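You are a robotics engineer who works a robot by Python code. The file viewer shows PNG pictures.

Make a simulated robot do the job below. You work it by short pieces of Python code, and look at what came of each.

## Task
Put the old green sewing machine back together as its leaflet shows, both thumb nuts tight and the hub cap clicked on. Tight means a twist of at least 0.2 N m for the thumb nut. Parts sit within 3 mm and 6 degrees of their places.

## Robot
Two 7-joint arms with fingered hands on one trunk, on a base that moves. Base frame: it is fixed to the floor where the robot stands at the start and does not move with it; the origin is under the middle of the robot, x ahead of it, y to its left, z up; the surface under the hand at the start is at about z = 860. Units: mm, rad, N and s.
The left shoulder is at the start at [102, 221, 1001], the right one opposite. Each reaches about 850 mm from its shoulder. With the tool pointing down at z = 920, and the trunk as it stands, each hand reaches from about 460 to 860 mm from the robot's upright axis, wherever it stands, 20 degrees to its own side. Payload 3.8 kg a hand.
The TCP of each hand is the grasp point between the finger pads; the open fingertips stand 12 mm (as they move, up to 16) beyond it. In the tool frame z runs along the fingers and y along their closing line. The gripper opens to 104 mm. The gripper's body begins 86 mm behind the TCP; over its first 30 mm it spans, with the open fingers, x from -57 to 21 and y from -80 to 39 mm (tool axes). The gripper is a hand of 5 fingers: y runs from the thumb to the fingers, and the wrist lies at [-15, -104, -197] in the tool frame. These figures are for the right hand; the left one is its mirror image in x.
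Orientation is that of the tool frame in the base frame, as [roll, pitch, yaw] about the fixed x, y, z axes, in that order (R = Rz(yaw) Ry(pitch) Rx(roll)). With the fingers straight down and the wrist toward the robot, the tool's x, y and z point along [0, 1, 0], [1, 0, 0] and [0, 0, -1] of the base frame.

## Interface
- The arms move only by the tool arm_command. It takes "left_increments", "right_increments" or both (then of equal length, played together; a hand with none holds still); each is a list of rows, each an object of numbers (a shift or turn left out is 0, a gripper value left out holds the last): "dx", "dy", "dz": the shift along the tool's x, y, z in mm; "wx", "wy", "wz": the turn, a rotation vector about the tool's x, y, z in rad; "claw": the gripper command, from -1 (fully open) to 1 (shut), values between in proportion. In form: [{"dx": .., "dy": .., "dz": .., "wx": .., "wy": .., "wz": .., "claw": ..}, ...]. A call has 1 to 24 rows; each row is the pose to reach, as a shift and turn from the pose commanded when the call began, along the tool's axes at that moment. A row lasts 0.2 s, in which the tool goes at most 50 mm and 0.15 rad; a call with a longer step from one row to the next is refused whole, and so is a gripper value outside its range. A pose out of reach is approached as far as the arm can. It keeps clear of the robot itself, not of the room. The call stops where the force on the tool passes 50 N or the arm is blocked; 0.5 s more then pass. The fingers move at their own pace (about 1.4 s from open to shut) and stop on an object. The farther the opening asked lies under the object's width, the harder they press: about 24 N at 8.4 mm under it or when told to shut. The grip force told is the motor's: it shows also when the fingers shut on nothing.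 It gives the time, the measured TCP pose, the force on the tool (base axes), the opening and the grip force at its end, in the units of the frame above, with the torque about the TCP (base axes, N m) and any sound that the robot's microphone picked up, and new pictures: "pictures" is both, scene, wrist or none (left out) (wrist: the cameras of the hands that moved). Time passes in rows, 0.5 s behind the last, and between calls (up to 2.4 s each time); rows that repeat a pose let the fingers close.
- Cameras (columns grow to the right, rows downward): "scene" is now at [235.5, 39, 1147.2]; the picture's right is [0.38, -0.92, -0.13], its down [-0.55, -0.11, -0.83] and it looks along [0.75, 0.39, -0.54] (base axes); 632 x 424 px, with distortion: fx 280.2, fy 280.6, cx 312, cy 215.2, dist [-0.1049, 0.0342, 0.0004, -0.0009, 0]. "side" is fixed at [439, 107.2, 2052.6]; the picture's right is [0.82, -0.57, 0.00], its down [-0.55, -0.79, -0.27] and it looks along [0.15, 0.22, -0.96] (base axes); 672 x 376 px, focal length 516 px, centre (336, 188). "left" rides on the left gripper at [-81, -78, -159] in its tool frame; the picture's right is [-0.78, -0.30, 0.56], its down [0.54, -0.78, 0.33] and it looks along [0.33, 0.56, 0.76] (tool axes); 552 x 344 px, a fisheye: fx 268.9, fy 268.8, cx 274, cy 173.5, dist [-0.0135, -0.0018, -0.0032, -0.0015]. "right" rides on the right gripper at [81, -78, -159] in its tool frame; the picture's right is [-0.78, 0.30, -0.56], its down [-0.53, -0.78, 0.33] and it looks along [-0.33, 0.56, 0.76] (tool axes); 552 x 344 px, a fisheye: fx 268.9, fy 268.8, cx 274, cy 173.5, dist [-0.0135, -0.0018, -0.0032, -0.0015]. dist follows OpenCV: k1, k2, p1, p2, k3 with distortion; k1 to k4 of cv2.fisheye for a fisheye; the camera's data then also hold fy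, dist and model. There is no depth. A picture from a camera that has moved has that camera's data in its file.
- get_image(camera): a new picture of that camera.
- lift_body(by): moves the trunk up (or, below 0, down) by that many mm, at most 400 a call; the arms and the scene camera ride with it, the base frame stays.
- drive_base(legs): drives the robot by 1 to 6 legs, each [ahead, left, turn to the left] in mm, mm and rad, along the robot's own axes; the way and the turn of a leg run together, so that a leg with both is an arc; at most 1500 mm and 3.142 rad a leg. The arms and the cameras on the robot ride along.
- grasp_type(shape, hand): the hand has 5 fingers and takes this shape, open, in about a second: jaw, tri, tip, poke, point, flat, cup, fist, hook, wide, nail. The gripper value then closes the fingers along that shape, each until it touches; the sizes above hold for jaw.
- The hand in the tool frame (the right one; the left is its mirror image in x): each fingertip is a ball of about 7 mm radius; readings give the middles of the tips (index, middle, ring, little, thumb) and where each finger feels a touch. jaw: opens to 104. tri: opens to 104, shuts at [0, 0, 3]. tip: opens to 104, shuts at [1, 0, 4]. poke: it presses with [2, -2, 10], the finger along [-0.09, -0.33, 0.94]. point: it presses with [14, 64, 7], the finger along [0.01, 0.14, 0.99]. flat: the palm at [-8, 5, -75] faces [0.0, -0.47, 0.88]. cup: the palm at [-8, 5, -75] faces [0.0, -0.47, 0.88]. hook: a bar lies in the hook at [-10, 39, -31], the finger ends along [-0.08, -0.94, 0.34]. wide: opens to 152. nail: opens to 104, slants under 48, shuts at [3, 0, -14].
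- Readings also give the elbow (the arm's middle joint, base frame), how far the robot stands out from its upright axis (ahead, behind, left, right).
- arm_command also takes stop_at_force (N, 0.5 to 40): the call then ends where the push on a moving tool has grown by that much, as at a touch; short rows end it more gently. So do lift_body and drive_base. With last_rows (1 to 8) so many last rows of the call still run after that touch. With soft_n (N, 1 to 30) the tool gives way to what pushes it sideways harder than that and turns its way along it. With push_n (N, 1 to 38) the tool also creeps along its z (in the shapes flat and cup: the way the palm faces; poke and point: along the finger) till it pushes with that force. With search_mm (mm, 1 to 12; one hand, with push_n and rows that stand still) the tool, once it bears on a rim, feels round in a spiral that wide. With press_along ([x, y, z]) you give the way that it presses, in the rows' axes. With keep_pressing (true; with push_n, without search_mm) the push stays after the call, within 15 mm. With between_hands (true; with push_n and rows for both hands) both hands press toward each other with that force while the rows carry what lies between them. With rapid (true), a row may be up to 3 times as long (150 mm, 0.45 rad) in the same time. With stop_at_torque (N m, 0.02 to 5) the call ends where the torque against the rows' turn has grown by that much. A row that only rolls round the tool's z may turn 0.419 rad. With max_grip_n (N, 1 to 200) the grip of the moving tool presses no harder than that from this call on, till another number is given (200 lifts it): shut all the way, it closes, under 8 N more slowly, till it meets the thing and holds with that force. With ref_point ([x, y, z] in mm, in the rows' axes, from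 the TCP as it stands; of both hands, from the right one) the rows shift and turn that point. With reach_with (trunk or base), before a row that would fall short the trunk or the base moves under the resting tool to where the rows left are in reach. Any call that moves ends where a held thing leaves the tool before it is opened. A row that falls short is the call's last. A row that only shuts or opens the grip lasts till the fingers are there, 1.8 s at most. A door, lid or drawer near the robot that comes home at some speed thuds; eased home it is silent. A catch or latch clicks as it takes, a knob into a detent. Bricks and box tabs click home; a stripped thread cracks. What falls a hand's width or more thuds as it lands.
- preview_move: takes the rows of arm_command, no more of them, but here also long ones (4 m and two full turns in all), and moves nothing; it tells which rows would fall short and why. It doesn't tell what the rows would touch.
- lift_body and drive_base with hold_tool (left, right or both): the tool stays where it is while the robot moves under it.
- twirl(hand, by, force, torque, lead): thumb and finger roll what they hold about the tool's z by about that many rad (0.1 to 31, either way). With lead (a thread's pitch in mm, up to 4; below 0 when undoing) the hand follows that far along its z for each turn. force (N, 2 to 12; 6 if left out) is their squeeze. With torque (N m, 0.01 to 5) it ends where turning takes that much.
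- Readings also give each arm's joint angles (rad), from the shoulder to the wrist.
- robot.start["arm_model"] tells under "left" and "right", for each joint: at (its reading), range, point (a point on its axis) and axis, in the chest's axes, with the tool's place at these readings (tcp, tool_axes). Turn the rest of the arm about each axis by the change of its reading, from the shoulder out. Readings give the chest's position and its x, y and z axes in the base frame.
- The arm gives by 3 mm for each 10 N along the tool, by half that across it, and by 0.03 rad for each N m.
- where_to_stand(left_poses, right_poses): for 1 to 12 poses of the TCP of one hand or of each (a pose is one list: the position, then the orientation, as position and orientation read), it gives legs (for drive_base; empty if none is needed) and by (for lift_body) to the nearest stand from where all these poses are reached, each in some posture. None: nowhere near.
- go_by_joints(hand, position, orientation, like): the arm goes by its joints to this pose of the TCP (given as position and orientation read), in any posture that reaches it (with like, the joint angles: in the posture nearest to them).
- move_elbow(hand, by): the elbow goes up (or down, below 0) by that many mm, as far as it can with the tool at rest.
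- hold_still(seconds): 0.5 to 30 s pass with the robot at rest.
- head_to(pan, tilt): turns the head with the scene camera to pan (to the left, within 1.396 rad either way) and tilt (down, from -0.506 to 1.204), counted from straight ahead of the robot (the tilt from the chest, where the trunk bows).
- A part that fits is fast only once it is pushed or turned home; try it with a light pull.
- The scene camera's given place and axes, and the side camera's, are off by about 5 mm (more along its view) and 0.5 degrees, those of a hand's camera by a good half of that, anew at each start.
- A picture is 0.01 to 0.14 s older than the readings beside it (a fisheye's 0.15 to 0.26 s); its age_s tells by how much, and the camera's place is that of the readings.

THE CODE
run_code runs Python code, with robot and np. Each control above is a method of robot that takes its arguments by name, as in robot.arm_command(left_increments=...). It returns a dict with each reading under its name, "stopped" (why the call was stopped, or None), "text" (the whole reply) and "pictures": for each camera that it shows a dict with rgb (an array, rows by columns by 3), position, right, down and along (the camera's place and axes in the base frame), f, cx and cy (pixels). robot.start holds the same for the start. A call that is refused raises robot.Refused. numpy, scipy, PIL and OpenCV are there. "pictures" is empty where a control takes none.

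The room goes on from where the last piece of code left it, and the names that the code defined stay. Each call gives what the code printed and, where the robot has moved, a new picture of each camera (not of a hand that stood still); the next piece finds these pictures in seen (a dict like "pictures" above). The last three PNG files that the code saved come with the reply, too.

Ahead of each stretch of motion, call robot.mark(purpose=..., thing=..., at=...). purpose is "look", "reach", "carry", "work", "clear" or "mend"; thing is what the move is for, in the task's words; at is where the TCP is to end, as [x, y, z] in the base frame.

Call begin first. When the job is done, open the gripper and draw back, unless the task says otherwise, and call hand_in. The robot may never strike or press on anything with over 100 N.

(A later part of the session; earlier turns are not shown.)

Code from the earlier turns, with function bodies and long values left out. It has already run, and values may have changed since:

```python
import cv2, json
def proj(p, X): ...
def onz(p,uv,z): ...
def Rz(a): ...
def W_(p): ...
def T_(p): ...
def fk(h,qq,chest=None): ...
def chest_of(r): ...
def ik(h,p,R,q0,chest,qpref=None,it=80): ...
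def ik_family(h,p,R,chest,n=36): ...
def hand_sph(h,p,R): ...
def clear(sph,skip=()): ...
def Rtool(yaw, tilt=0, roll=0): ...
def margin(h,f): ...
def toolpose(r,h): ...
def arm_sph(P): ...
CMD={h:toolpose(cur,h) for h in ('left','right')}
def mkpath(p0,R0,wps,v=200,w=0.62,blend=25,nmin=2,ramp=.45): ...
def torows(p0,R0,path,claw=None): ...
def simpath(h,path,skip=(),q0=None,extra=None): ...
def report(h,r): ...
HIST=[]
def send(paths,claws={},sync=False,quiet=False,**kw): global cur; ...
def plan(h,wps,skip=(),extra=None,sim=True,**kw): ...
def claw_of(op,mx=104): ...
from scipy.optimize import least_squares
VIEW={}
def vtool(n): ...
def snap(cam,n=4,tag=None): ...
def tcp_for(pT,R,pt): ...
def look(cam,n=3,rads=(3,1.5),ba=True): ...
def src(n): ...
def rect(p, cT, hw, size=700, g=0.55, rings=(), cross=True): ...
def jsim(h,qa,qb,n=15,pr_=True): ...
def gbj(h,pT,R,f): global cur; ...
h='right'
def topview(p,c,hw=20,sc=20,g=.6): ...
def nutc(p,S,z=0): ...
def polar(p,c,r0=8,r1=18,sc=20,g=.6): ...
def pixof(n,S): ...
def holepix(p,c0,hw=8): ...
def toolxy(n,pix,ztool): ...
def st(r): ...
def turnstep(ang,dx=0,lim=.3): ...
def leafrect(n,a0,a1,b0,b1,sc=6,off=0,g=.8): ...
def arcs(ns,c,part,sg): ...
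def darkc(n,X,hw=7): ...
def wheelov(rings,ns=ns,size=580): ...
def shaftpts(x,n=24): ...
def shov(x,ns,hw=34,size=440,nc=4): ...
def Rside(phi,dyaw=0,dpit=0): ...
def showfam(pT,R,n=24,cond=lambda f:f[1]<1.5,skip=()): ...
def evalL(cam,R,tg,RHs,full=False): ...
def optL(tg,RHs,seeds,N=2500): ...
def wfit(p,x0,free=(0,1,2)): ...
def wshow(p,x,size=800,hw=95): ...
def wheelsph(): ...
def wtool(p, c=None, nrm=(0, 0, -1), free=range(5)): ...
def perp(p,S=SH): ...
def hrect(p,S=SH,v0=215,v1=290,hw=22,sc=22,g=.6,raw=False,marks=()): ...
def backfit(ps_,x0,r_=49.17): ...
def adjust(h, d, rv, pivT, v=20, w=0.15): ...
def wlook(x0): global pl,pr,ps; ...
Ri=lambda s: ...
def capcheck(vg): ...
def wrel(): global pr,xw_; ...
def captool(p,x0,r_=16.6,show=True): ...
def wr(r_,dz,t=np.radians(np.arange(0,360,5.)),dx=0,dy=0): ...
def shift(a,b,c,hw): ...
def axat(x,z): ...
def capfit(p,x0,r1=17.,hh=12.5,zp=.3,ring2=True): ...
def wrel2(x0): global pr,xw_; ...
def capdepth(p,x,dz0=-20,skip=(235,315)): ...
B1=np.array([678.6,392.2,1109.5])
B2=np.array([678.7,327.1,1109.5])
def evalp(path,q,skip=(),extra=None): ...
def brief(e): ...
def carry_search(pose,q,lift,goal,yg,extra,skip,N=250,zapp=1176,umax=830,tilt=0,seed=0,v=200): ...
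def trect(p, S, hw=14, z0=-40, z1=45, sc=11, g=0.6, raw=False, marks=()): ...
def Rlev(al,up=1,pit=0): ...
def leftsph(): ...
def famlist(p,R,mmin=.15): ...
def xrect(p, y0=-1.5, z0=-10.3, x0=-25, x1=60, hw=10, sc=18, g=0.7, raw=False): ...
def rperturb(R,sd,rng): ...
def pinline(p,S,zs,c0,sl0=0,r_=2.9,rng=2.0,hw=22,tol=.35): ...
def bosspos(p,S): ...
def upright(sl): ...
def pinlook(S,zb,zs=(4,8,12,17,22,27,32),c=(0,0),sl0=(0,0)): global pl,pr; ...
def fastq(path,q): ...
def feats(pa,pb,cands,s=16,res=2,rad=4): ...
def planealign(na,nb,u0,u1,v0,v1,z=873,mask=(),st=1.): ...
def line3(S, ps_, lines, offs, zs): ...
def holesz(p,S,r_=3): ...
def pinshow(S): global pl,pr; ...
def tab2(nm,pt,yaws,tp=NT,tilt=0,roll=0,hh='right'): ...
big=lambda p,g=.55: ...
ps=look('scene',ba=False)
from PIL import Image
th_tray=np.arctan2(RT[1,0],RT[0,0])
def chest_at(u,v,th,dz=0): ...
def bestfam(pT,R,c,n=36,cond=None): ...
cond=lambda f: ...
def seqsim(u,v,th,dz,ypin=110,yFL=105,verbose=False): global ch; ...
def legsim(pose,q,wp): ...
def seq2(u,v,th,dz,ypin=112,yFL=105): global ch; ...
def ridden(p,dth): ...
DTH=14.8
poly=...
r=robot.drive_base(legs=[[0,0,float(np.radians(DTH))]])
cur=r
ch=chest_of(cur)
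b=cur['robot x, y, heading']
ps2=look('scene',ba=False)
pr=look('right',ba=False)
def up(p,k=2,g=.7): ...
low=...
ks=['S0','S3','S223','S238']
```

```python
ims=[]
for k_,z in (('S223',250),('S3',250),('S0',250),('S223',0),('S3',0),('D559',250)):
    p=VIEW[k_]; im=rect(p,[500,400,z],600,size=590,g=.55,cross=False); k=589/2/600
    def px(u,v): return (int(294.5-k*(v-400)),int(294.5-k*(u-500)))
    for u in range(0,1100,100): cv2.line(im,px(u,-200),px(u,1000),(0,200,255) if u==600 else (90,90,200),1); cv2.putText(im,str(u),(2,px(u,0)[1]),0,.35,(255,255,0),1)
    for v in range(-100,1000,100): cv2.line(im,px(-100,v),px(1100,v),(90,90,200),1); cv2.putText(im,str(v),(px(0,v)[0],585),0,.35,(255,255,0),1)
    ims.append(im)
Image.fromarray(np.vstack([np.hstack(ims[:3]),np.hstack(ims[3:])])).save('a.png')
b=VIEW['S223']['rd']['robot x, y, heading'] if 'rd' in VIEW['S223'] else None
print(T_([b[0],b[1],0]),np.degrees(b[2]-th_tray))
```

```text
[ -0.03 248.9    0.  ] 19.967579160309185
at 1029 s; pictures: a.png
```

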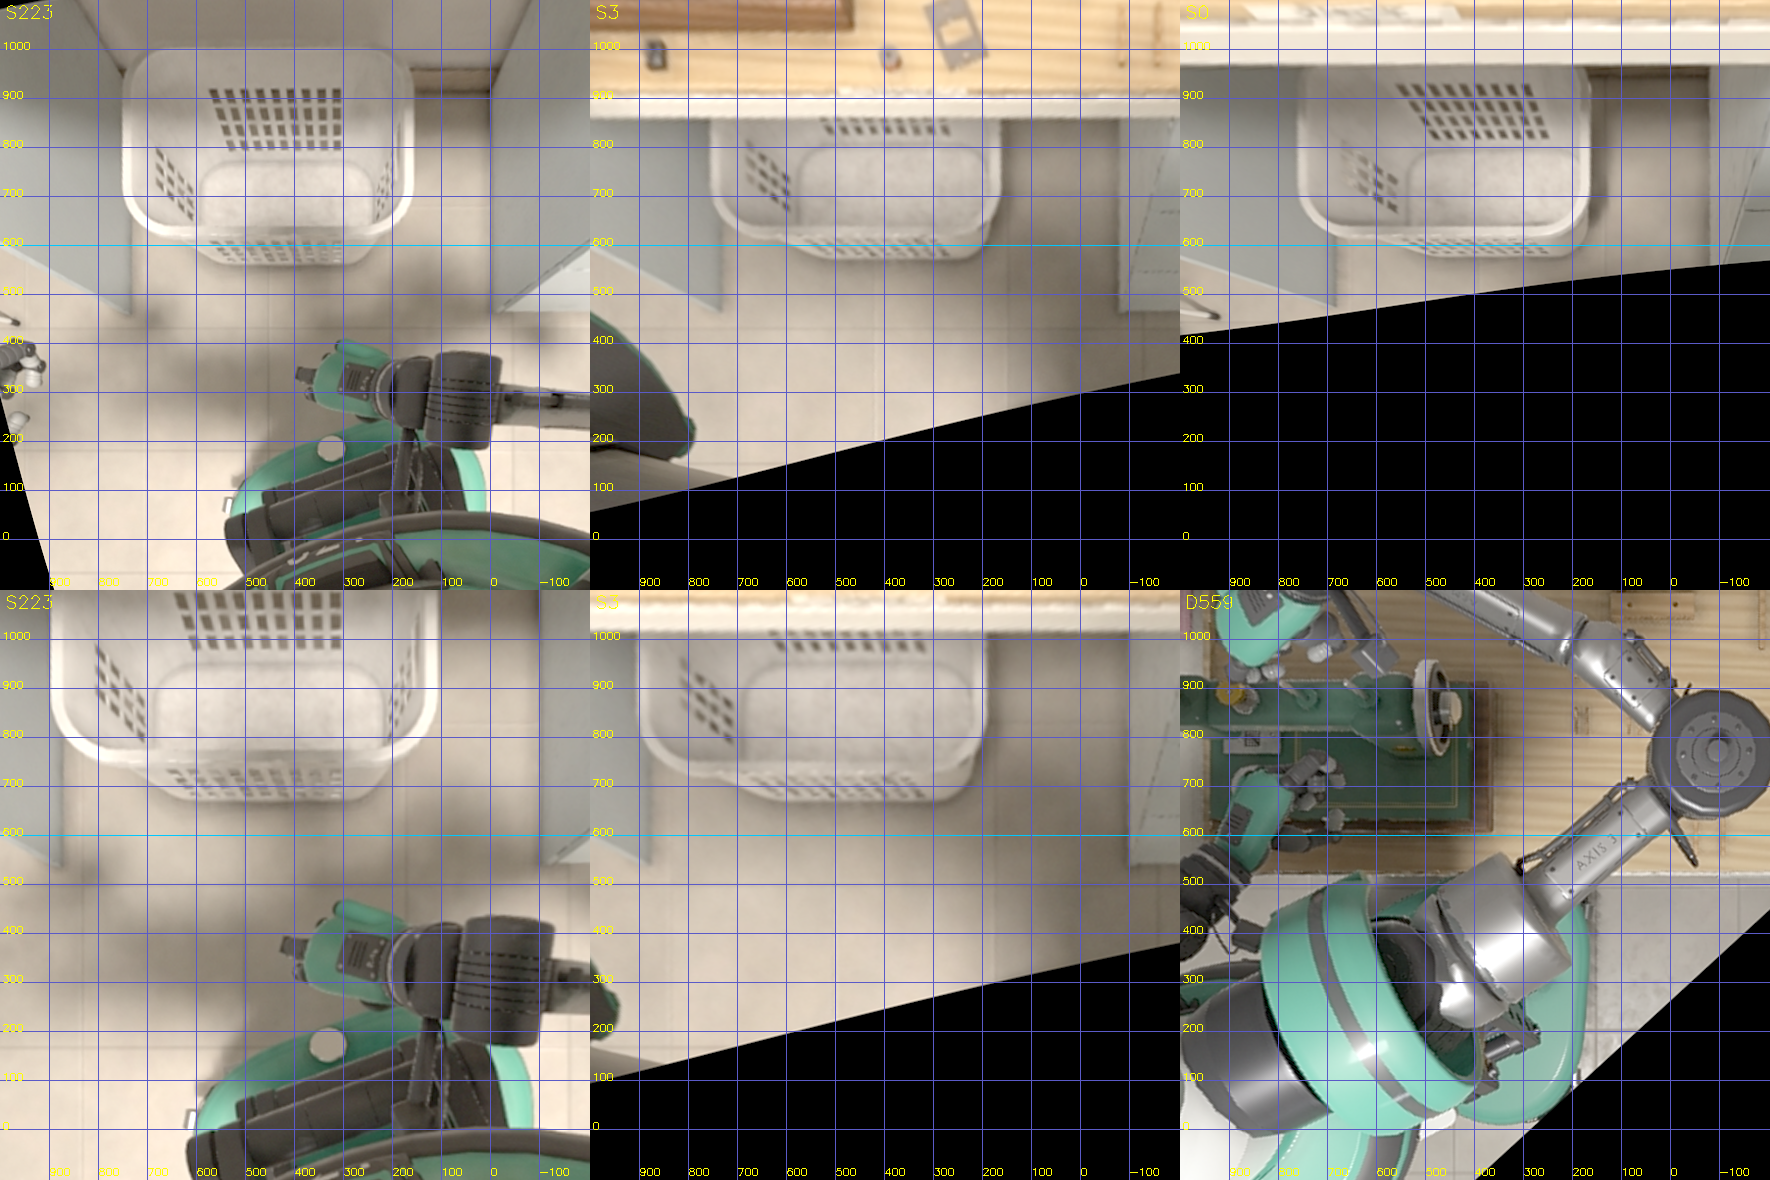

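```python
chN=chest_of(cur); ch0=chN; b0=np.array(cur['robot x, y, heading'],float)
def seq3(u,v,th,dz,ypin=110,ys=(95,105,115,125)):
    global ch
    ch=chest_at(u,v,th,dz); print((u,v,th,dz),'shoulder',T_(ch[0]+ch[1]@[39.7,-221.1,0]).round())
    try:
      for yFL in ys:
        R=Rtool(yFL); pT=np.array([823,559,871.]); o=bestfam(pT,R,ch,n=72,cond=lambda f:f[5]>.1 and margin('right',f)>.2)
        if not o: print('  ',yFL,'none'); continue
        g=[a for a in o if a[1][0]>42]; a=min(g,key=lambda a:a[4][2]) if g else max(o,key=lambda a:a[1][0])
        q=np.array(a[3]); pose=(W_(pT),R)
        pose,q,s=legsim(pose,q,[([823,559,1000],yFL),([790,470,1160],yFL),([700,400,1205],ypin),([679,392,1190],ypin),([679,392,1135],ypin)]); print('  ',yFL,len(g),a[1:],'| pin1',s)
    finally: ch=chN
for s_ in [(283,407,25.7,0),(283,407,25.7,-55),(278,480,25,0),(278,530,25,0),(278,580,25,0),(278,630,25,0)]: seq3(*s_)
```

```text
(283, 407, 25.7, 0) shoulder [ 389.  209. 1378.]
   95 0 ((33.5, 'pin2'), np.float64(0.2), [1.28, 0.21, -2.36, 0.66, -0.07, 0.6, 1.55], array([ 651.,  291., 1275.])) | pin1 ok1 mg0.01/0.01 ca42 st0.16 q2 1.20 [ 2.33  1.19 -2.56  2.13 -0.91  0.77  2.13]
   105 0 ((14.5, 'pin2'), np.float64(0.22), [1.17, 0.09, -2.34, 0.32, -0.07, 0.88, 1.41], array([ 626.,  318., 1244.])) | pin1 ok1 mg0.01/0.01 ca30 st0.22 q2 1.20 [ 2.33  1.19 -2.56  2.13 -0.91  0.77  2.13]
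   115 none
   125 none
(283, 407, 25.7, -55) shoulder [ 389.  209. 1323.]
   95 0 ((42.0, 'pin2'), np.float64(0.26), [1.44, 0.34, -2.31, 0.94, -0.28, 0.54, 1.74], array([ 672.,  260., 1267.])) | pin1 ok1 mg0.01/0.01 ca48 st0.13 q2 1.20 [ 2.49  1.2  -2.56  2.14 -0.84  0.89  2.18]
   105 0 ((35.7, 'pin2'), np.float64(0.28), [1.4, 0.28, -2.29, 0.78, -0.24, 0.73, 1.56], array([ 666.,  276., 1254.])) | pin1 ok1 mg0.01/0.01 ca44 st0.14 q2 1.20 [ 2.49  1.2  -2.56  2.14 -0.84  0.89  2.18]
   115 0 ((12.6, 'pin2'), np.float64(0.21), [1.35, 0.18, -2.36, 0.55, -0.13, 0.94, 1.38], array([ 653.,  304., 1238.])) | pin1 ok1 mg0.01/0.01 ca22 st0.17 q2 1.20 [ 2.49  1.2  -2.56  2.14 -0.84  0.89  2.18]
   125 none
(278, 480, 25, 0) shoulder [ 381.  281. 1378.]
   95 1 ((42.9, 'pin2'), np.float64(0.29), [1.31, 0.44, -2.28, 0.88, -0.19, 0.57, 1.5], array([ 660.,  298., 1289.])) | pin1 ok1 mg0.01/0.01 ca50 st0.16 q2 1.54 [ 2.4   1.52 -2.55  2.14 -1.06  1.04  2.07]
   105 1 ((45.9, 'pin2'), np.float64(0.22), [1.29, 0.35, -2.35, 0.71, -0.09, 0.76, 1.32], array([ 655.,  322., 1280.])) | pin1 ok1 mg0.01/0.01 ca53 st0.18 q2 1.54 [ 2.4   1.52 -2.56  2.14 -1.06  1.04  2.07]
   115 0 ((28.7, 'pin1'), np.float64(0.23), [1.21, -0.11, 2.33, 0.45, 1.63, 1.2, 0.96], array([ 618.,  403., 1255.])) | pin1 ok1 mg0.01/0.05 ca39 st0.19 q2 -0.14 [ 2.36 -0.34  2.52  2.14  1.34  1.36  0.31]
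   125 none
(278, 530, 25, 0) shoulder [ 381.  331. 1378.]
   95 2 ((46.6, 'pin2'), np.float64(0.32), [1.32, 0.58, -2.25, 1.0, -0.24, 0.56, 1.45], array([ 662.,  307., 1296.])) | pin1 ok1 mg0.01/0.01 ca53 st0.18 q2 1.80 [ 2.5   1.79 -2.56  2.14 -1.18  1.3   2.03]
   105 3 ((42.4, 'pin2'), np.float64(0.43), [1.25, 0.54, -2.13, 0.86, -0.37, 0.75, 1.37], array([ 658.,  317., 1280.])) | pin1 ok1 mg0.01/0.01 ca48 st0.21 q2 1.80 [ 2.5   1.79 -2.56  2.14 -1.18  1.3   2.03]
   115 1 ((44.3, 'pin1'), np.float64(0.27), [1.27, 0.42, -2.3, 0.68, -0.17, 0.92, 1.17], array([ 656.,  350., 1277.])) | pin1 ok1 mg0.01/0.01 ca52 st0.24 q2 1.81 [ 2.5   1.79 -2.56  2.14 -1.18  1.3   2.03]
   125 0 ((35.7, 'nut2'), np.float64(0.27), [1.19, -0.03, 2.29, 0.42, 1.59, 1.33, 0.8], array([ 626.,  432., 1251.])) | pin1 ok1 mg0.01/0.07 ca44 st0.19 q2 -0.07 [ 2.23 -0.33  2.33  2.14  1.34  1.5   0.18]
(278, 580, 25, 0) shoulder [ 381.  381. 1378.]
   95 2 ((46.3, 'pin2'), np.float64(0.35), [1.31, 0.71, -2.21, 1.07, -0.29, 0.59, 1.4], array([ 657.,  319., 1300.])) | pin1 ok1 mg0.01/0.10 ca51 st0.21 q2 2.00 [ 2.53  2.   -2.47  2.11 -1.26  1.53  1.95]
   105 4 ((43.5, 'pin2'), np.float64(0.48), [1.24, 0.68, -2.09, 0.94, -0.42, 0.77, 1.33], array([ 654.,  329., 1284.])) | pin1 ok1 mg0.21/0.22 ca48 st0.17 q2 1.92 [ 2.35  1.92 -2.35  2.11 -1.19  1.44  1.92]
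   115 5 ((43.0, 'nut1'), np.float64(0.29), [1.28, -0.1, 2.27, 0.8, 1.75, 1.33, 0.65], array([ 628.,  504., 1276.])) | pin1 ok1 mg0.01/0.06 ca22 st0.14 q2 -0.12 [ 1.98 -0.34  2.06  2.11  1.41  1.74  0.03]
   125 3 ((44.3, 'nut1'), np.float64(0.3), [1.24, -0.04, 2.26, 0.62, 1.64, 1.38, 0.63], array([ 630.,  486., 1264.])) | pin1 ok1 mg0.01/0.05 ca25 st0.17 q2 -0.07 [ 1.97 -0.35  2.05  2.11  1.42  1.75  0.03]
(278, 630, 25, 0) shoulder [ 381.  431. 1378.]
   95 1 ((43.7, 'pin1'), np.float64(0.28), [1.34, 0.81, -2.28, 1.1, -0.2, 0.62, 1.28], array([ 653.,  343., 1309.])) | pin1 ok1 mg0.01/0.22 ca48 st0.20 q2 2.11 [ 2.49  2.11 -2.34  2.05 -1.28  1.67  1.85]
   105 3 ((42.2, 'pin1'), np.float64(0.42), [1.26, 0.77, -2.15, 0.98, -0.36, 0.79, 1.23], array([ 651.,  351., 1293.])) | pin1 ok1 mg0.15/0.29 ca48 st0.17 q2 2.06 [ 2.37  2.06 -2.28  2.05 -1.23  1.61  1.83]
   115 4 ((42.4, 'shirt'), np.float64(0.33), [1.27, -0.05, 2.24, 0.85, 1.77, 1.39, 0.56], array([ 634.,  540., 1275.])) | pin1 ok1 mg0.09/0.18 ca-14 st0.14 q2 -0.07 [ 1.87 -0.22  1.94  2.05  1.38  1.82 -0.08]
   125 4 ((45.0, 'nut1'), np.float64(0.34), [1.24, -0.0, 2.23, 0.71, 1.67, 1.44, 0.52], array([ 636.,  526., 1266.])) | pin1 ok1 mg0.10/0.18 ca-11 st0.15 q2 -0.03 [ 1.89 -0.22  1.95  2.05  1.37  1.81 -0.07]
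at 1029 s; pictures: none, as the robot has not moved
```

```python
def gridim(p,x0,x1,y0,y1,k=5,g=.5):
    im=cv2.resize((255*(np.clip(p['rgb'][y0:y1,x0:x1],0,255)/255.)**g).astype(np.uint8),None,fx=k,fy=k,interpolation=cv2.INTER_CUBIC)
    for x in range((x0//20+1)*20,x1,20): cv2.putText(im,str(x),(int((x-x0+.5)*k)-10,12),0,.4,(255,255,0),1); cv2.line(im,(int((x-x0+.5)*k),14),(int((x-x0+.5)*k),22),(255,255,0),1)
    for y in range((y0//20+1)*20,y1,20): cv2.putText(im,str(y),(0,int((y-y0+.5)*k)+4),0,.4,(255,255,0),1); cv2.line(im,(26,int((y-y0+.5)*k)),(34,int((y-y0+.5)*k)),(255,255,0),1)
    cv2.putText(im,p['name'],(40,40),0,.6,(255,255,0),1); return im
for k in ('R511','R539','R558'): print(k,T_(VIEW[k]['position']).round())
Image.fromarray(np.hstack([gridim(VIEW[k],0,200,0,260,k=3) for k in ('R511','R539','R558')])).save('a.png')
```

```text
R511 [ 616.  296. 1326.]
R539 [ 632.  226. 1326.]
R558 [ 646.  238. 1370.]
at 1029 s; pictures: a.png
```

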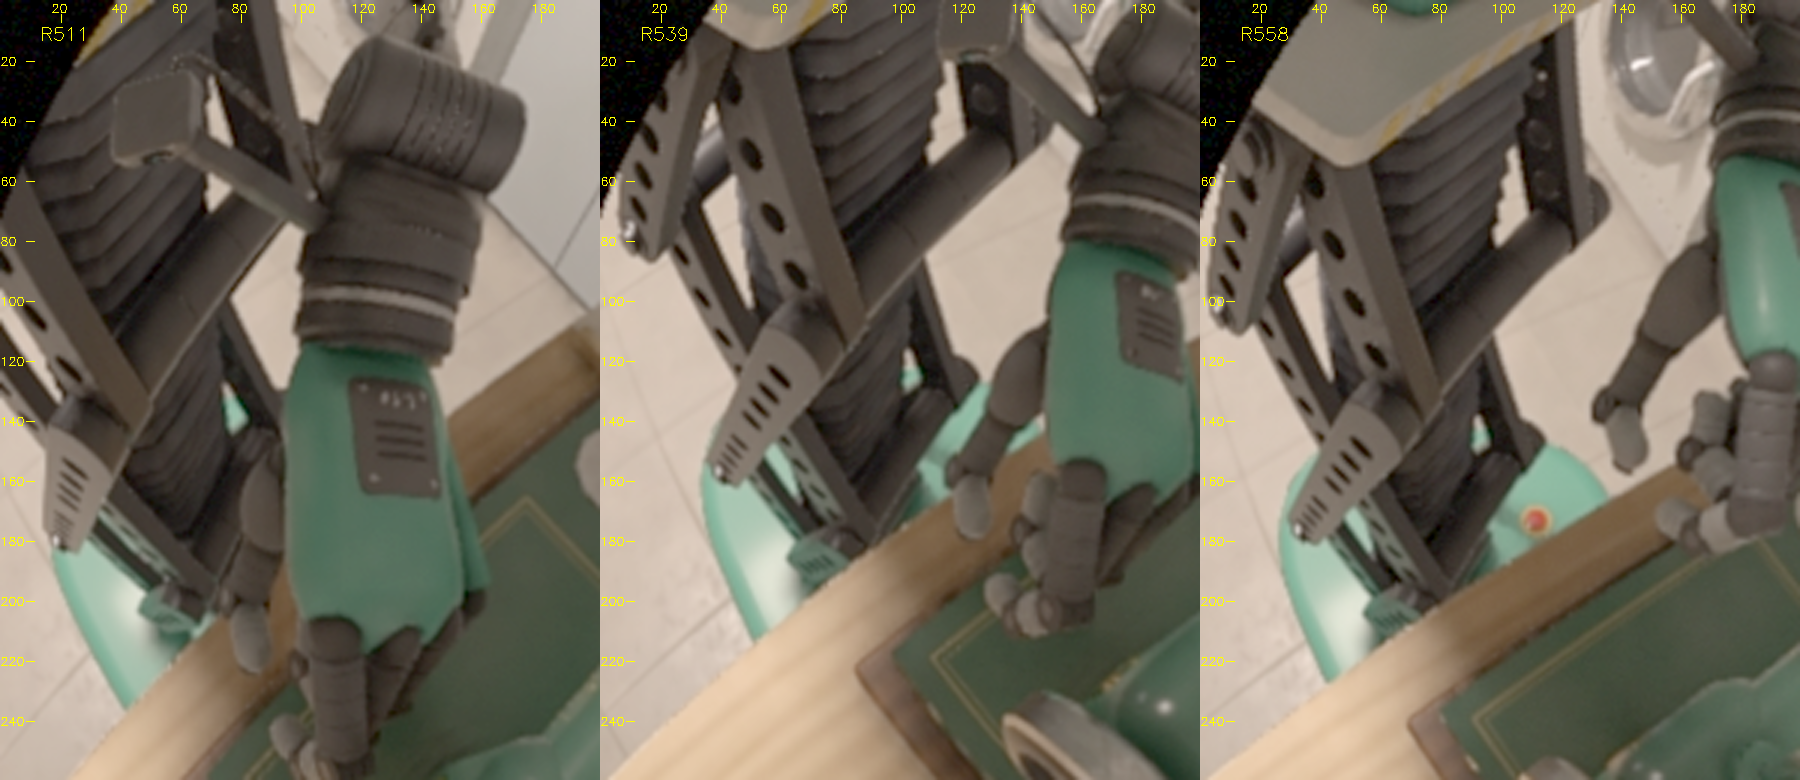

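```python
def localray(k,uv):
    p=VIEW[k]; b=p['rd']['robot x, y, heading']; o=np.array(p['position']); X=onz(p,uv,500); Q=Rz(-b[2]); O=np.array([b[0],b[1],0])
    d=Q@(X-o); return Q@(o-O),d/np.linalg.norm(d)
def tri3(obs):
    A=np.zeros((3,3)); bb=np.zeros(3); rs=[localray(k,uv) for k,uv in obs]
    for o,d in rs: M_=np.eye(3)-np.outer(d,d); A+=M_; bb+=M_@o
    X=np.linalg.solve(A,bb); return X,[round(np.linalg.norm(np.cross(X-o,d)),1) for o,d in rs]
for nm,obs in dict(knee=[('R511',(50,134)),('R539',(88,105)),('R558',(80,130))],plate=[('R511',(20,180)),('R539',(39,157)),('R558',(32,176))],kneeL=[('R511',(105,66)),('R539',(139,49)),('R558',(126,80))],top=[('R539',(57,16)),('R558',(50,54))]).items():
    X,e=tri3(obs); Xb=Rz(b0[2])@X+[b0[0],b0[1],0]; print(nm,X.round(),e,'tray',T_(Xb).round())
```

```text
knee [ 72. -81. 891.] [np.float64(2.7), np.float64(1.5), np.float64(1.3)] tray [383. 365. 891.]
plate [-149. -118.  438.] [np.float64(6.4), np.float64(4.3), np.float64(2.3)] tray [200. 236. 438.]
kneeL [ 68. 103. 878.] [np.float64(9.7), np.float64(8.6), np.float64(4.9)] tray [300. 530. 878.]
top [  53. -134. 1122.] [np.float64(1.1), np.float64(1.1)] tray [ 389.  309. 1122.]
at 1029 s; pictures: none, as the robot has not moved
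```

```python
qa=np.array(cur['right_joint angles']); chL=(chN[0]+[0,0,-55],chN[1]); cands=[]
for yF in (97,101):
  for zH in (1075,1110):
    R=Rtool(yF); pH=np.array([826,557,zH])
    for f in ik_family('right',W_(pH),R,chN,72):
        if f[5]<.1 or f[1]>1.5 or not(-2.5<f[2]<-1.2): continue
        ch=chL; path=mkpath(W_(pH)-[0,0,55],R,[(W_([823.5,559.3,871]),R)],v=150); e=evalp(path,f,('table','railL')); ch=chN
        if e['ok'] and e['ca']>33 and e['mg']>.2:
            o=jsim('right',qa,f,n=21,pr_=False); cands.append((yF,zH,f,e)); print(yF,zH,f.round(2),brief(e),'| gbj',min(a[1] for a in o),min(a[2] for a in o),min(a[3] for a in o))
```

```text
97 1075 [ 1.83  0.47 -2.36  1.26 -0.39  0.63  1.97] {'Q': [1.41, 0.35, -2.24, 0.91, -0.36, 0.58, 1.74], 'ok': True, 'mg': 0.21, 'ca': 40.0, 'stp': 0.08, 'hc': (23.7, 'arm', 25), 'q2': 0.47, 'n': 8} | gbj (23.9, 'nut1') (134.9, 'pin2') 98
97 1075 [ 1.78  0.51 -2.27  1.26 -0.52  0.65  2.05] {'Q': [1.38, 0.37, -2.16, 0.91, -0.48, 0.6, 1.8], 'ok': True, 'mg': 0.3, 'ca': 38.0, 'stp': 0.08, 'hc': (23.7, 'arm', 25), 'q2': 0.5, 'n': 8} | gbj (30.7, 'nut1') (138.4, 'pin2') 98
97 1075 [ 1.73  0.54 -2.18  1.26 -0.65  0.68  2.11] {'Q': [1.34, 0.39, -2.07, 0.91, -0.6, 0.61, 1.85], 'ok': True, 'mg': 0.39, 'ca': 36.3, 'stp': 0.08, 'hc': (23.7, 'arm', 25), 'q2': 0.54, 'n': 8} | gbj (36.0, 'shirt') (141.7, 'pin2') 98
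97 1075 [ 1.68  0.57 -2.08  1.26 -0.76  0.71  2.17] {'Q': [1.31, 0.41, -1.99, 0.91, -0.71, 0.63, 1.89], 'ok': True, 'mg': 0.49, 'ca': 34.9, 'stp': 0.08, 'hc': (23.7, 'arm', 25), 'q2': 0.56, 'n': 8} | gbj (36.0, 'shirt') (144.1, 'pin2') 98
97 1075 [ 1.62  0.59 -1.98  1.26 -0.87  0.74  2.22] {'Q': [1.27, 0.42, -1.9, 0.91, -0.81, 0.66, 1.94], 'ok': True, 'mg': 0.59, 'ca': 33.8, 'stp': 0.08, 'hc': (23.7, 'arm', 25), 'q2': 0.59, 'n': 8} | gbj (36.0, 'shirt') (144.4, 'pin2') 98
97 1110 [ 1.86  0.52 -2.28  1.3  -0.53  0.69  2.09] {'Q': [1.38, 0.37, -2.16, 0.91, -0.48, 0.6, 1.8], 'ok': True, 'mg': 0.29, 'ca': 38.0, 'stp': 0.08, 'hc': (23.7, 'arm', 25), 'q2': 0.52, 'n': 9} | gbj (36.0, 'shirt') (152.8, 'pin2') 98
97 1110 [ 1.81  0.56 -2.18  1.3  -0.65  0.72  2.16] {'Q': [1.34, 0.39, -2.07, 0.91, -0.59, 0.61, 1.85], 'ok': True, 'mg': 0.38, 'ca': 36.3, 'stp': 0.08, 'hc': (23.7, 'arm', 25), 'q2': 0.55, 'n': 9} | gbj (36.0, 'shirt') (156.3, 'pin2') 98
97 1110 [ 1.76  0.59 -2.08  1.3  -0.76  0.75  2.21] {'Q': [1.31, 0.41, -1.99, 0.91, -0.7, 0.63, 1.89], 'ok': True, 'mg': 0.48, 'ca': 35.0, 'stp': 0.08, 'hc': (23.7, 'arm', 25), 'q2': 0.58, 'n': 9} | gbj (36.0, 'shirt') (159.2, 'pin2') 98
97 1110 [ 1.7   0.61 -1.98  1.3  -0.87  0.79  2.26] {'Q': [1.27, 0.42, -1.91, 0.91, -0.8, 0.66, 1.93], 'ok': True, 'mg': 0.58, 'ca': 33.9, 'stp': 0.08, 'hc': (23.7, 'arm', 25), 'q2': 0.61, 'n': 9} | gbj (36.0, 'shirt') (161.6, 'pin2') 98
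101 1075 [ 1.81  0.45 -2.35  1.22 -0.36  0.69  1.89] {'Q': [1.4, 0.32, -2.25, 0.85, -0.32, 0.66, 1.66], 'ok': True, 'mg': 0.22, 'ca': 39.2, 'stp': 0.08, 'hc': (30.6, 'arm', 25), 'q2': 0.45, 'n': 8} | gbj (21.8, 'nut1') (135.6, 'pin2') 98
101 1075 [ 1.77  0.49 -2.26  1.22 -0.48  0.71  1.95] {'Q': [1.37, 0.34, -2.16, 0.85, -0.43, 0.67, 1.71], 'ok': True, 'mg': 0.3, 'ca': 37.1, 'stp': 0.08, 'hc': (30.6, 'arm', 25), 'q2': 0.49, 'n': 8} | gbj (29.5, 'nut1') (139.5, 'pin2') 98
101 1075 [ 1.72  0.52 -2.17  1.22 -0.6   0.74  2.01] {'Q': [1.34, 0.36, -2.08, 0.85, -0.55, 0.68, 1.75], 'ok': True, 'mg': 0.4, 'ca': 35.2, 'stp': 0.08, 'hc': (30.6, 'arm', 25), 'q2': 0.52, 'n': 8} | gbj (37.0, 'shirt') (142.8, 'pin2') 98
101 1075 [ 1.67  0.55 -2.07  1.22 -0.71  0.76  2.07] {'Q': [1.3, 0.38, -1.99, 0.85, -0.65, 0.7, 1.79], 'ok': True, 'mg': 0.49, 'ca': 33.7, 'stp': 0.08, 'hc': (30.6, 'arm', 25), 'q2': 0.54, 'n': 8} | gbj (37.0, 'shirt') (145.1, 'pin2') 98
101 1110 [ 1.89  0.47 -2.36  1.25 -0.36  0.73  1.93] {'Q': [1.4, 0.32, -2.25, 0.85, -0.32, 0.66, 1.66], 'ok': True, 'mg': 0.21, 'ca': 39.1, 'stp': 0.08, 'hc': (30.6, 'arm', 25), 'q2': 0.47, 'n': 9} | gbj (35.4, 'nut1') (149.4, 'pin2') 98
101 1110 [ 1.85  0.51 -2.27  1.25 -0.48  0.75  2.  ] {'Q': [1.37, 0.34, -2.16, 0.85, -0.44, 0.67, 1.71], 'ok': True, 'mg': 0.3, 'ca': 37.0, 'stp': 0.08, 'hc': (30.6, 'arm', 25), 'q2': 0.5, 'n': 9} | gbj (37.0, 'shirt') (153.3, 'pin2') 98
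101 1110 [ 1.8   0.54 -2.18  1.25 -0.6   0.77  2.06] {'Q': [1.34, 0.36, -2.08, 0.85, -0.55, 0.68, 1.75], 'ok': True, 'mg': 0.39, 'ca': 35.3, 'stp': 0.08, 'hc': (30.6, 'arm', 25), 'q2': 0.53, 'n': 9} | gbj (37.0, 'shirt') (157.0, 'pin2') 98
101 1110 [ 1.74  0.57 -2.08  1.25 -0.71  0.8   2.11] {'Q': [1.3, 0.38, -1.99, 0.85, -0.65, 0.7, 1.79], 'ok': True, 'mg': 0.49, 'ca': 33.7, 'stp': 0.08, 'hc': (30.6, 'arm', 25), 'q2': 0.56, 'n': 9} | gbj (37.0, 'shirt') (160.2, 'pin2') 98
at 1029 s; pictures: none, as the robot has not moved
```

```python
yF=99; R=Rtool(yF); pH=np.array([826,557,1110.])
F=[f for f in ik_family('right',W_(pH),R,chN,144) if f[5]>.1 and f[1]<1.5]; f=min(F,key=lambda f:abs(f[2]+1.98)); print(f)
robot.mark(purpose='reach',thing='red felt (behind the machine)',at=W_([823.5,559.3,871]).round().tolist())
r=gbj(h,pH,R,f)
if not r['stopped']:
    r=robot.lift_body(by=-55,hold_tool='left'); cur=r; HIST.append(r); ch=chest_of(cur)
    for hh in('left','right'): CMD[hh]=toolpose(cur,hh); report(hh,cur)
    print(T_(ch[0]),cur['right_joint angles'],cur['left_joint angles'])
```

```text
[ 1.69  0.6  -1.98  1.28 -0.84  0.81  2.21]
right t=1031.5 T [ 826.73  556.6  1109.3 ] yaw 99.2 z [-0. -0. -1.] F [ 0.13 -0.34 -0.2 ] Tq [-0.02 -0.02  0.  ] open 24.1 grip 0.0 stop: None | cmd-meas [-0.73  0.4   0.7 ] 0.34
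    {'stops so far': 1}
[1.682, 0.604, -1.963, 1.276, -0.857, 0.822, 2.218]
left t=1033.1 T [ 575.08  357.22 1088.3 ] yaw -9.1 z [ 0.25 -0.56 -0.79] F [ 0.92 -0.    0.5 ] Tq [-0.02  0.01  0.01] open 23.1 grip 0.0 stop: None | cmd-meas [0. 0. 0.] 0.0
    {'stops so far': 1}
right t=1033.1 T [ 826.03  556.66 1055.2 ] yaw 99.2 z [-0. -0. -1.] F [ 0.11  0.49 -0.2 ] Tq [ 0.02 -0.02  0.01] open 24.1 grip 0.1 stop: None | cmd-meas [0. 0. 0.] 0.0
    {'stops so far': 1}
[ 260.48  392.53 1320.5 ] [1.59, 0.646, -1.782, 1.299, -1.031, 0.887, 2.297] [-0.091, 0.145, -0.892, 2.372, 0.195, -1.038, 0.384]
at 1033 s; pictures: scene, right, side
```

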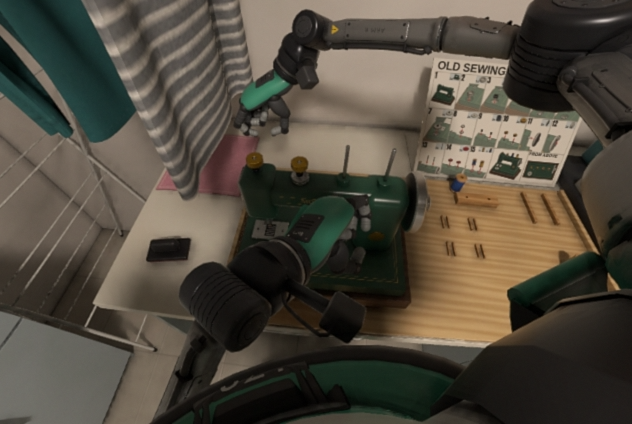

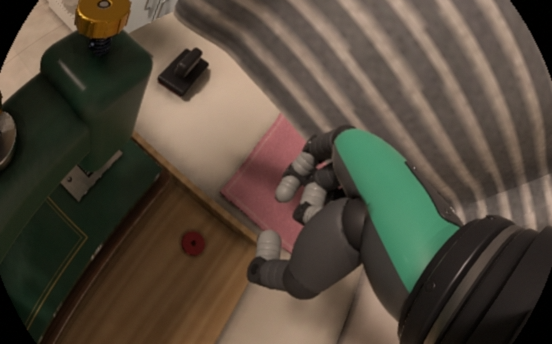

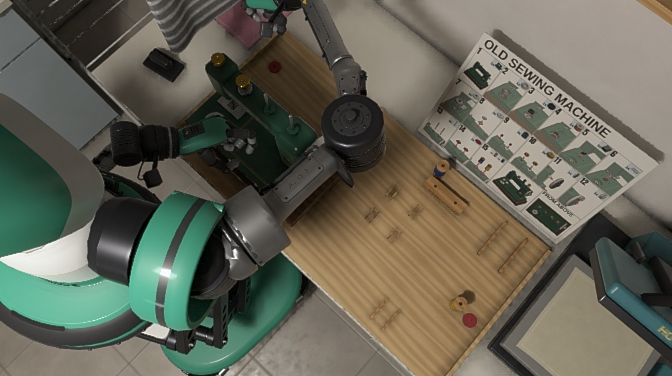

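```python
pr=look('right',ba=False)
im=rect(pr,[823.5,559.3,876.5],40,size=600,rings=(15.5,3.5)); Image.fromarray(im).save('a.png')
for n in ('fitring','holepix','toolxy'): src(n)
q=np.array(cur['right_joint angles']); R=Rtool(yF)
for y in (95,99):
    path=mkpath(*CMD[h],[(W_([823.5,559.3,871]),Rtool(y))],v=150); e=evalp(path,q,('table','railL')); P=fk(h,e['Q'][-1],ch)[2]; S=arm_sph(P); print(brief(e),clear(S),T_(P[3]).round(),[ (clear(S[i:i+1])[:2]) for i in range(len(S))])
```

```text
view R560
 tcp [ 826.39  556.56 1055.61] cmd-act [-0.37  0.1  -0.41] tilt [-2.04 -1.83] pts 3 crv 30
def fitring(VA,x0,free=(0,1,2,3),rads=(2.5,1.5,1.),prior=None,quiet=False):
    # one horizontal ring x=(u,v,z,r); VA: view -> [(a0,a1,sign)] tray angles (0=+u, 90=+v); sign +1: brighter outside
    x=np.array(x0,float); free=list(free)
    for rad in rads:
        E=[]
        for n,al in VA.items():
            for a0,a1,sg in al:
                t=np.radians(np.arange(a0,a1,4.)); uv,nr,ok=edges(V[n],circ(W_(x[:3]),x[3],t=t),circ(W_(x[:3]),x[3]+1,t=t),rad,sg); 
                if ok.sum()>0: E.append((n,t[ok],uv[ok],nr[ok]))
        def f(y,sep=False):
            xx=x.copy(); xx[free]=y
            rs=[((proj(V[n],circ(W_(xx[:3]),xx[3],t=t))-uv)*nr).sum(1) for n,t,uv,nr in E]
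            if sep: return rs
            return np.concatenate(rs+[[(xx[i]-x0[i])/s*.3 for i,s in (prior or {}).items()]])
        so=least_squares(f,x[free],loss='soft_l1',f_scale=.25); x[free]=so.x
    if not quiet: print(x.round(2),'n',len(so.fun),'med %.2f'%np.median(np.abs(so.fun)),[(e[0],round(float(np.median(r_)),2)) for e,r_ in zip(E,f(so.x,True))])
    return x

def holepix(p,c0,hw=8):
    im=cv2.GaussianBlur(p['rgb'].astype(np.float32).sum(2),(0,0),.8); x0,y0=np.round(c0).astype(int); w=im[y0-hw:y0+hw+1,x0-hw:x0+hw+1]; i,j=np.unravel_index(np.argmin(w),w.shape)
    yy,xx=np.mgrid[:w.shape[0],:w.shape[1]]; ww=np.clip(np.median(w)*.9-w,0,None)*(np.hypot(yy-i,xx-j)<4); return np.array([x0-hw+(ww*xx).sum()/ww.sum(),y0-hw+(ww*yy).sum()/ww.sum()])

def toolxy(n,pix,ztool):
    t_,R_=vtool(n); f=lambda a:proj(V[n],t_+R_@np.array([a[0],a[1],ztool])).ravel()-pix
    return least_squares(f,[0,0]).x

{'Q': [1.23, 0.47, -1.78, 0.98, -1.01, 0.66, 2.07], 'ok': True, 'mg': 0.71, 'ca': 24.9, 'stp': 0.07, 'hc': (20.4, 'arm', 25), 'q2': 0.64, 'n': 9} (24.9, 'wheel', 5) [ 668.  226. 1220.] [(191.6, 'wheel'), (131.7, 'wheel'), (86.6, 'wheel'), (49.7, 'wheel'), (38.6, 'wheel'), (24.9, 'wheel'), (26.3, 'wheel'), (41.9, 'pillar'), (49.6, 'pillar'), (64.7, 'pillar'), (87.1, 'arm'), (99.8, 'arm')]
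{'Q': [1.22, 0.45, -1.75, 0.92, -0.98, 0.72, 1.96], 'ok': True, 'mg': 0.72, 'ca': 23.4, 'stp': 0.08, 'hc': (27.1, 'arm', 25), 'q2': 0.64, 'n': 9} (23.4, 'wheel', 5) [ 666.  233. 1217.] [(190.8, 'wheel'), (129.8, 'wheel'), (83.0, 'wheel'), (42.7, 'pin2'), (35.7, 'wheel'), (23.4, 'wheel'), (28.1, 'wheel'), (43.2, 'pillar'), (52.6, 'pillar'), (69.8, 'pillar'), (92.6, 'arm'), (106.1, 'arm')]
at 1033 s; pictures: a.png
```

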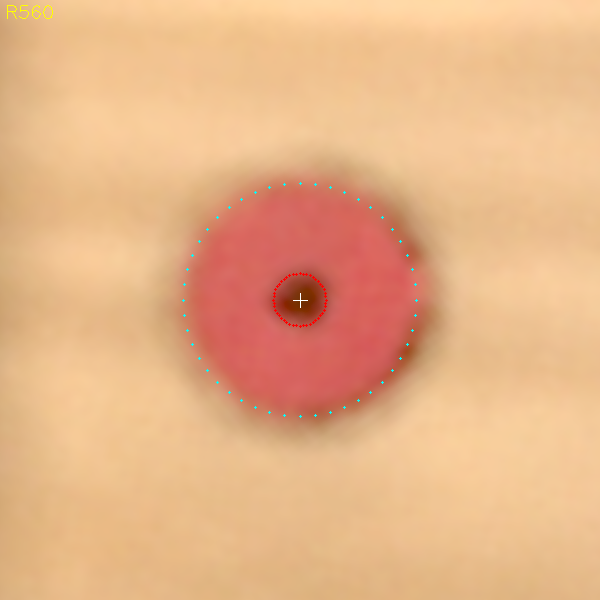

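```python
pl=look('left',ba=False)
pL,RL=CMD['left']; camL=np.array(pl['position']); print(T_(camL))
res=[]
for du in (-10,0,10):
 for dv in (0,15,30,45):
  for dz in (-15,0):
   for yw in (6,9,12,15,18):
    Q=Rz(np.radians(yw)); d=W_([du,dv,dz]); p1=camL+Q@(pL-camL)+d; R1=Q@RL
    c=dict(pl); c['position']=camL+d
    for k in('right','down','along'): c[k]=Q@np.array(pl[k])
    X=np.array([B+[0,s,z] for B in(B1,B2) for s in(-16,16) for z in(-3,30,64,118)]); uv=proj(c,W_(X))
    m=min(uv[:,1].min(),min(-cv2.pointPolygonTest(poly,(float(a),float(b)),True) for a,b in uv))
    q,ok=ik('left',p1,R1,np.array(cur['left_joint angles']),ch); S=np.vstack([hand_sph('left',p1,R1),arm_sph(fk('left',q,ch)[2])]); cl=clear(S)[0]
    res.append((min(m,8)+min(cl,40)/2-np.linalg.norm(p1-pL)/30+20*min(margin('left',q),.15),du,dv,dz,yw,round(m),cl,ok,round(margin('left',q),2),T_(c['position']).round(),q.round(2)))
res.sort(key=lambda a:-a[0])
for r_ in res[:6]: print(r_[1:])
```

```text
view L561
 tcp [ 574.92  357.67 1088.6 ] cmd-act [ 0.16 -0.45 -0.3 ] tilt [ 250.35 -564.81] pts 13 crv 26
[ 436.2   393.66 1224.35]
(0, 0, 0, 15, 8, 55.0, True, np.float64(0.07), array([ 436.,  394., 1224.]), array([-0.26,  0.12, -0.89,  2.44, -0.14, -1.01,  0.52]))
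(10, 0, 0, 15, 7, 47.1, True, np.float64(0.1), array([ 446.,  394., 1224.]), array([-0.23,  0.09, -0.88,  2.41, -0.12, -1.01,  0.51]))
(-10, 0, 0, 15, 8, 63.4, True, np.float64(0.04), array([ 426.,  394., 1224.]), array([-0.29,  0.14, -0.9 ,  2.47, -0.16, -1.  ,  0.52]))
(0, 15, 0, 12, 8, 54.6, True, np.float64(0.06), array([ 436.,  409., 1224.]), array([-0.22,  0.16, -0.84,  2.45, -0.02, -1.01,  0.48]))
(10, 15, 0, 12, 7, 46.8, True, np.float64(0.09), array([ 446.,  409., 1224.]), array([-0.19,  0.13, -0.83,  2.42,  0.  , -1.02,  0.48]))
(-10, 15, 0, 12, 8, 63.0, True, np.float64(0.03), array([ 426.,  409., 1224.]), array([-0.25,  0.18, -0.85,  2.48, -0.03, -1.01,  0.49]))
at 1033 s; pictures: none, as the robot has not moved
```

```python
Q=Rz(np.radians(13)); d=W_([10,10,0]); pathL=mkpath(*CMD['left'],[(camL+Q@(pL-camL)+d,Q@RL)],v=60,w=.25); simpath('left',pathL)
print(robot.preview_move(left_increments=torows(*CMD['left'],pathL))['text'].split('\n')[0])
yF=97; R=Rtool(yF); PC=np.array([2.7,-0.6,0])
pH=tcp_for([823.5,559.1,0],R,PC); pH[2]=897
path=plan(h,[(pH,R)],skip=('table','railL'),v=130)
r=send({h:path,'left':pathL},{h:claw_of(42)})
print(cur['right_joint angles'],cur['right_fingertips'])
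pr=look('right',ba=False); pl=look('left',ba=False)
Image.fromarray(up(pl,3)).save('l.png')
```

```text
sim left rows 7 ik True hand (43.8, 'pillar', 15, 1) arm (215.9, 'head', 11, 0) jmargin 0.09 elbow [ 155.  601. 1030.] q [-0.2   0.12 -0.85  2.42 -0.04 -1.02  0.49]
every row is in reach
 sim right rows 9 ik True hand (26.2, 'arm', 25, 8) arm (42.1, 'wheel', 6, 8) jmargin 0.71 elbow [ 673.  221. 1234.] q [ 1.28  0.49 -1.78  1.02 -1.01  0.7   2.08]
 preview: every row is in reach
right t=1035.3 T [825.98 560.98 896.4 ] yaw 96.7 z [-0.    0.01 -1.  ] F [ 0.39 -0.09  0.2 ] Tq [-0.   -0.01  0.  ] open 42.6 grip 0.0 stop: None | cmd-meas [ 0.13 -0.95  0.6 ] 0.48
    {"left joints allow a turn about the tool's z of": [6.283, 0.0], "right joints allow a turn about the tool's z of": [0.349, -0.524], 'stops so far': 1}
left t=1035.3 T [ 588.93  399.2  1088.3 ] yaw 3.8 z [ 0.37 -0.5  -0.79] F [ 0.41 -0.91 -0.6 ] Tq [0.02 0.01 0.02] open 23.1 grip 0.1 stop: None | cmd-meas [0.79 0.2  0.  ] 0.39
    {"left joints allow a turn about the tool's z of": [6.283, 0.0], "right joints allow a turn about the tool's z of": [0.349, -0.524], 'stops so far': 1}
[1.269, 0.494, -1.77, 1.018, -1.005, 0.696, 2.07] [[0.8, 28.8, -12.9], [-8.4, -4.7, -47.6], [-25.1, -7.4, -55.1], [-36.4, -8.2, -62.3], [0.1, -28.9, -14.8]]
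view R562
 tcp [825.47 560.65 896.07] cmd-act [ 0.64 -0.62  0.93] tilt [-1.29  6.03] pts 2 crv 0
view L563
 tcp [ 589.03  399.77 1087.99] cmd-act [ 0.68 -0.38  0.31] tilt [ 367.03 -497.53] pts 13 crv 32
at 1035 s; pictures: scene, right, left, side, l.png
```

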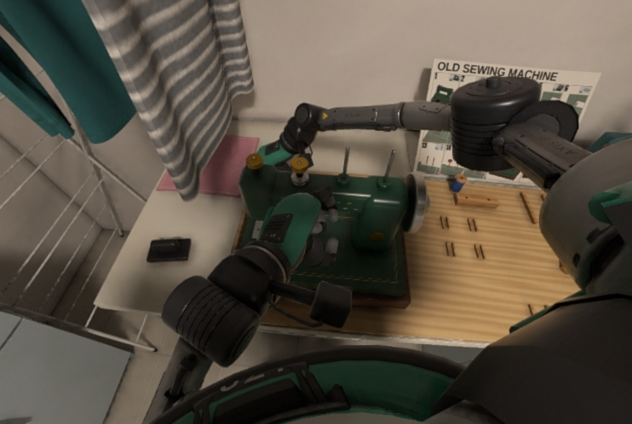

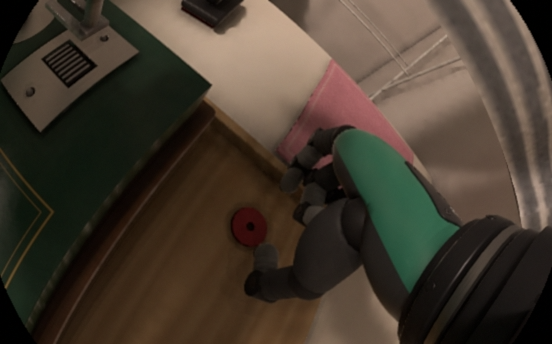

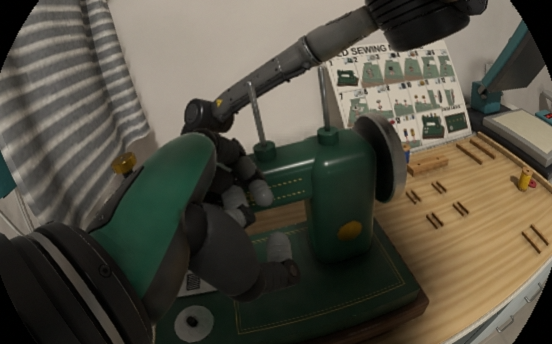

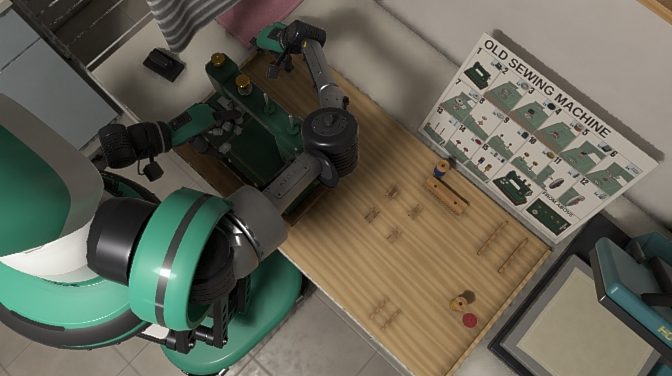

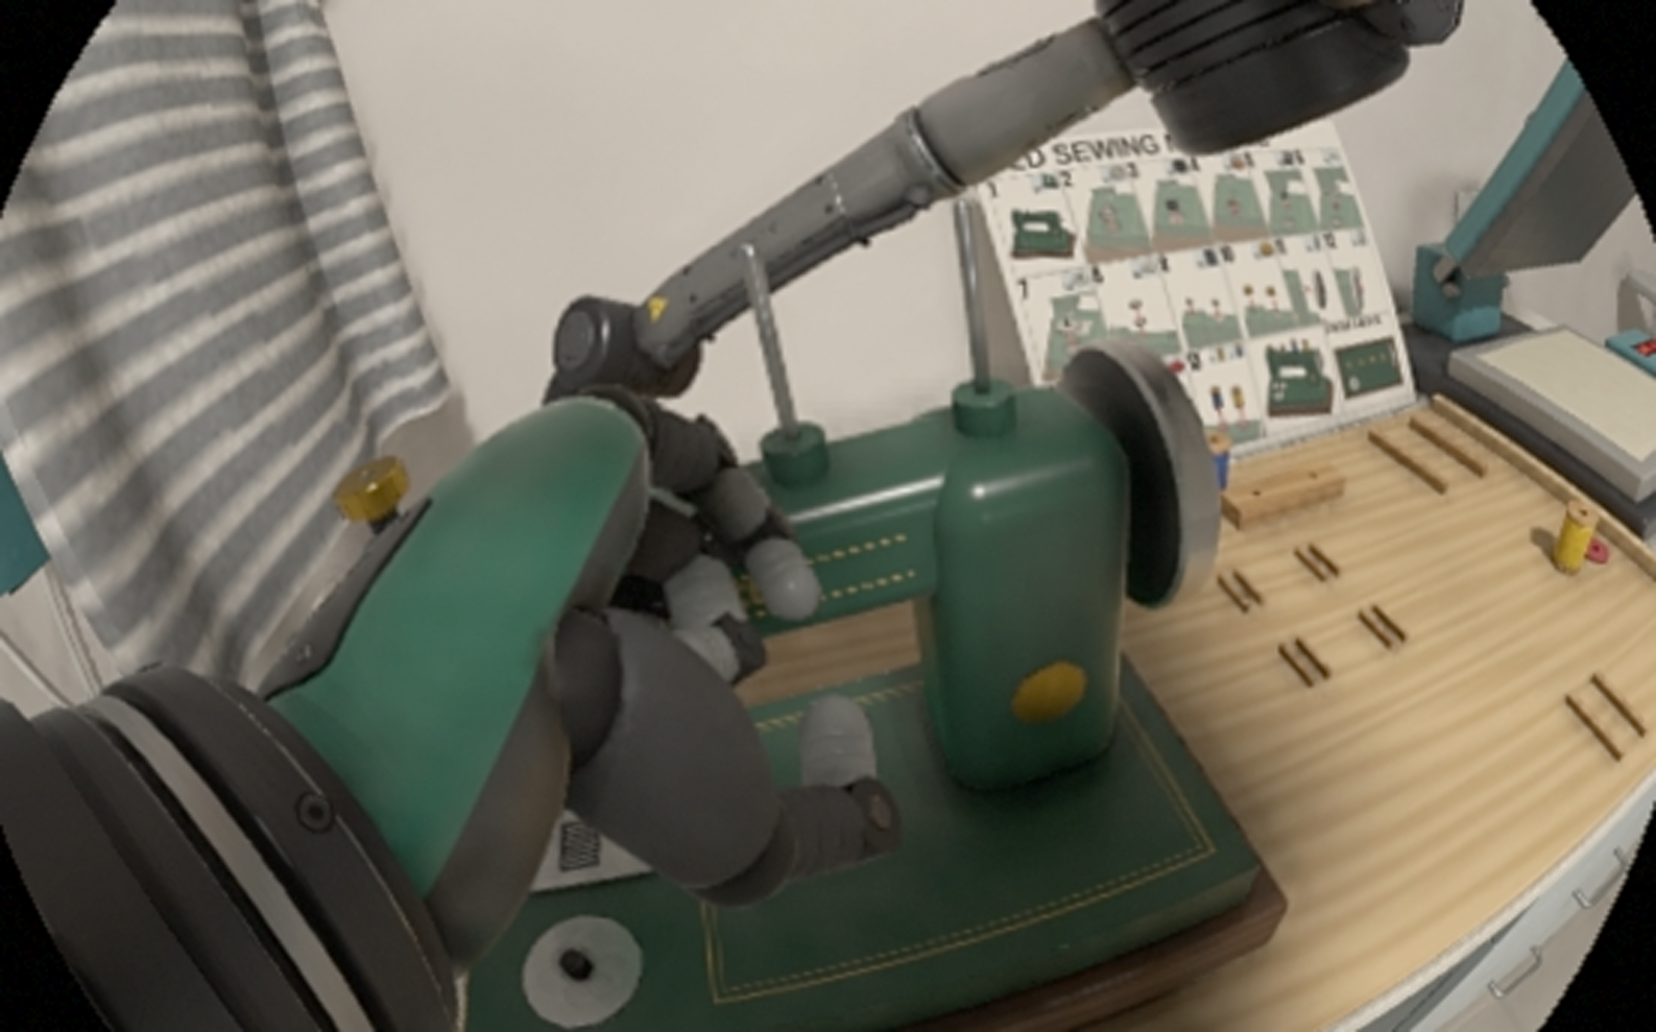

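```python
def redmask(p):
    a=p['rgb'].astype(np.float32); return (a[...,0]-1.0*a[...,1]*1.0-0*a[...,2])/(a.sum(2)+12)
def feltfit(p,c0,z,r0=15.5,arcs_=((0,360),),show=True,free=(0,1,3)):
    # outline of the red felt by colour, in the plane z
    m=cv2.GaussianBlur(redmask(p),(0,0),.5); x=np.array([c0[0],c0[1],z,r0],float)
    for it in range(3):
        P=[]
        for a0,a1 in arcs_:
          for t in np.radians(np.arange(a0,a1,6.)):
            rs=x[3]+np.linspace(-3.5,3.5,57); X=np.c_[x[0]+rs*np.cos(t),x[1]+rs*np.sin(t),np.full(57,z)]; uv=proj(p,W_(X)).astype(np.float32)
            s=cv2.remap(m,uv[None,:,0],uv[None,:,1],cv2.INTER_LINEAR)[0]; a,b=s[:8].mean(),s[-8:].mean()
            if a-b<.08: continue
            i=np.where(s<(a+b)/2)[0][0]; P.append(X[i,:2])
        P=np.array(P); fr=list(free)
        def f(y):
            xx=x.copy(); xx[fr]=y; return np.linalg.norm(P-xx[:2],axis=1)-xx[3]
        so=least_squares(f,x[fr],loss='soft_l1',f_scale=.3); x[fr]=so.x
    print('felt',x.round(2),len(P),'rms %.2f'%so.fun.std()); return x
x=feltfit(pr,[823.5,559.3],875.5)
t_,R_=vtool(pr['name']); print('tool',R_.T@(W_(x[:3])-t_))
x2=feltfit(VIEW['R560'],[823.5,559.3],875.5)
Image.fromarray(np.hstack([rect(pr,[x[0],x[1],z],30,size=600,rings=(x[3],3.5)) for z in(873,876.5)])).save('a.png')
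```

```text
felt [822.15 557.74 875.5   16.24] 60 rms 0.18
tool [ 3.62 -2.63 20.56]
felt [823.77 558.73 875.5   16.16] 60 rms 0.12
at 1035 s; pictures: a.png
```

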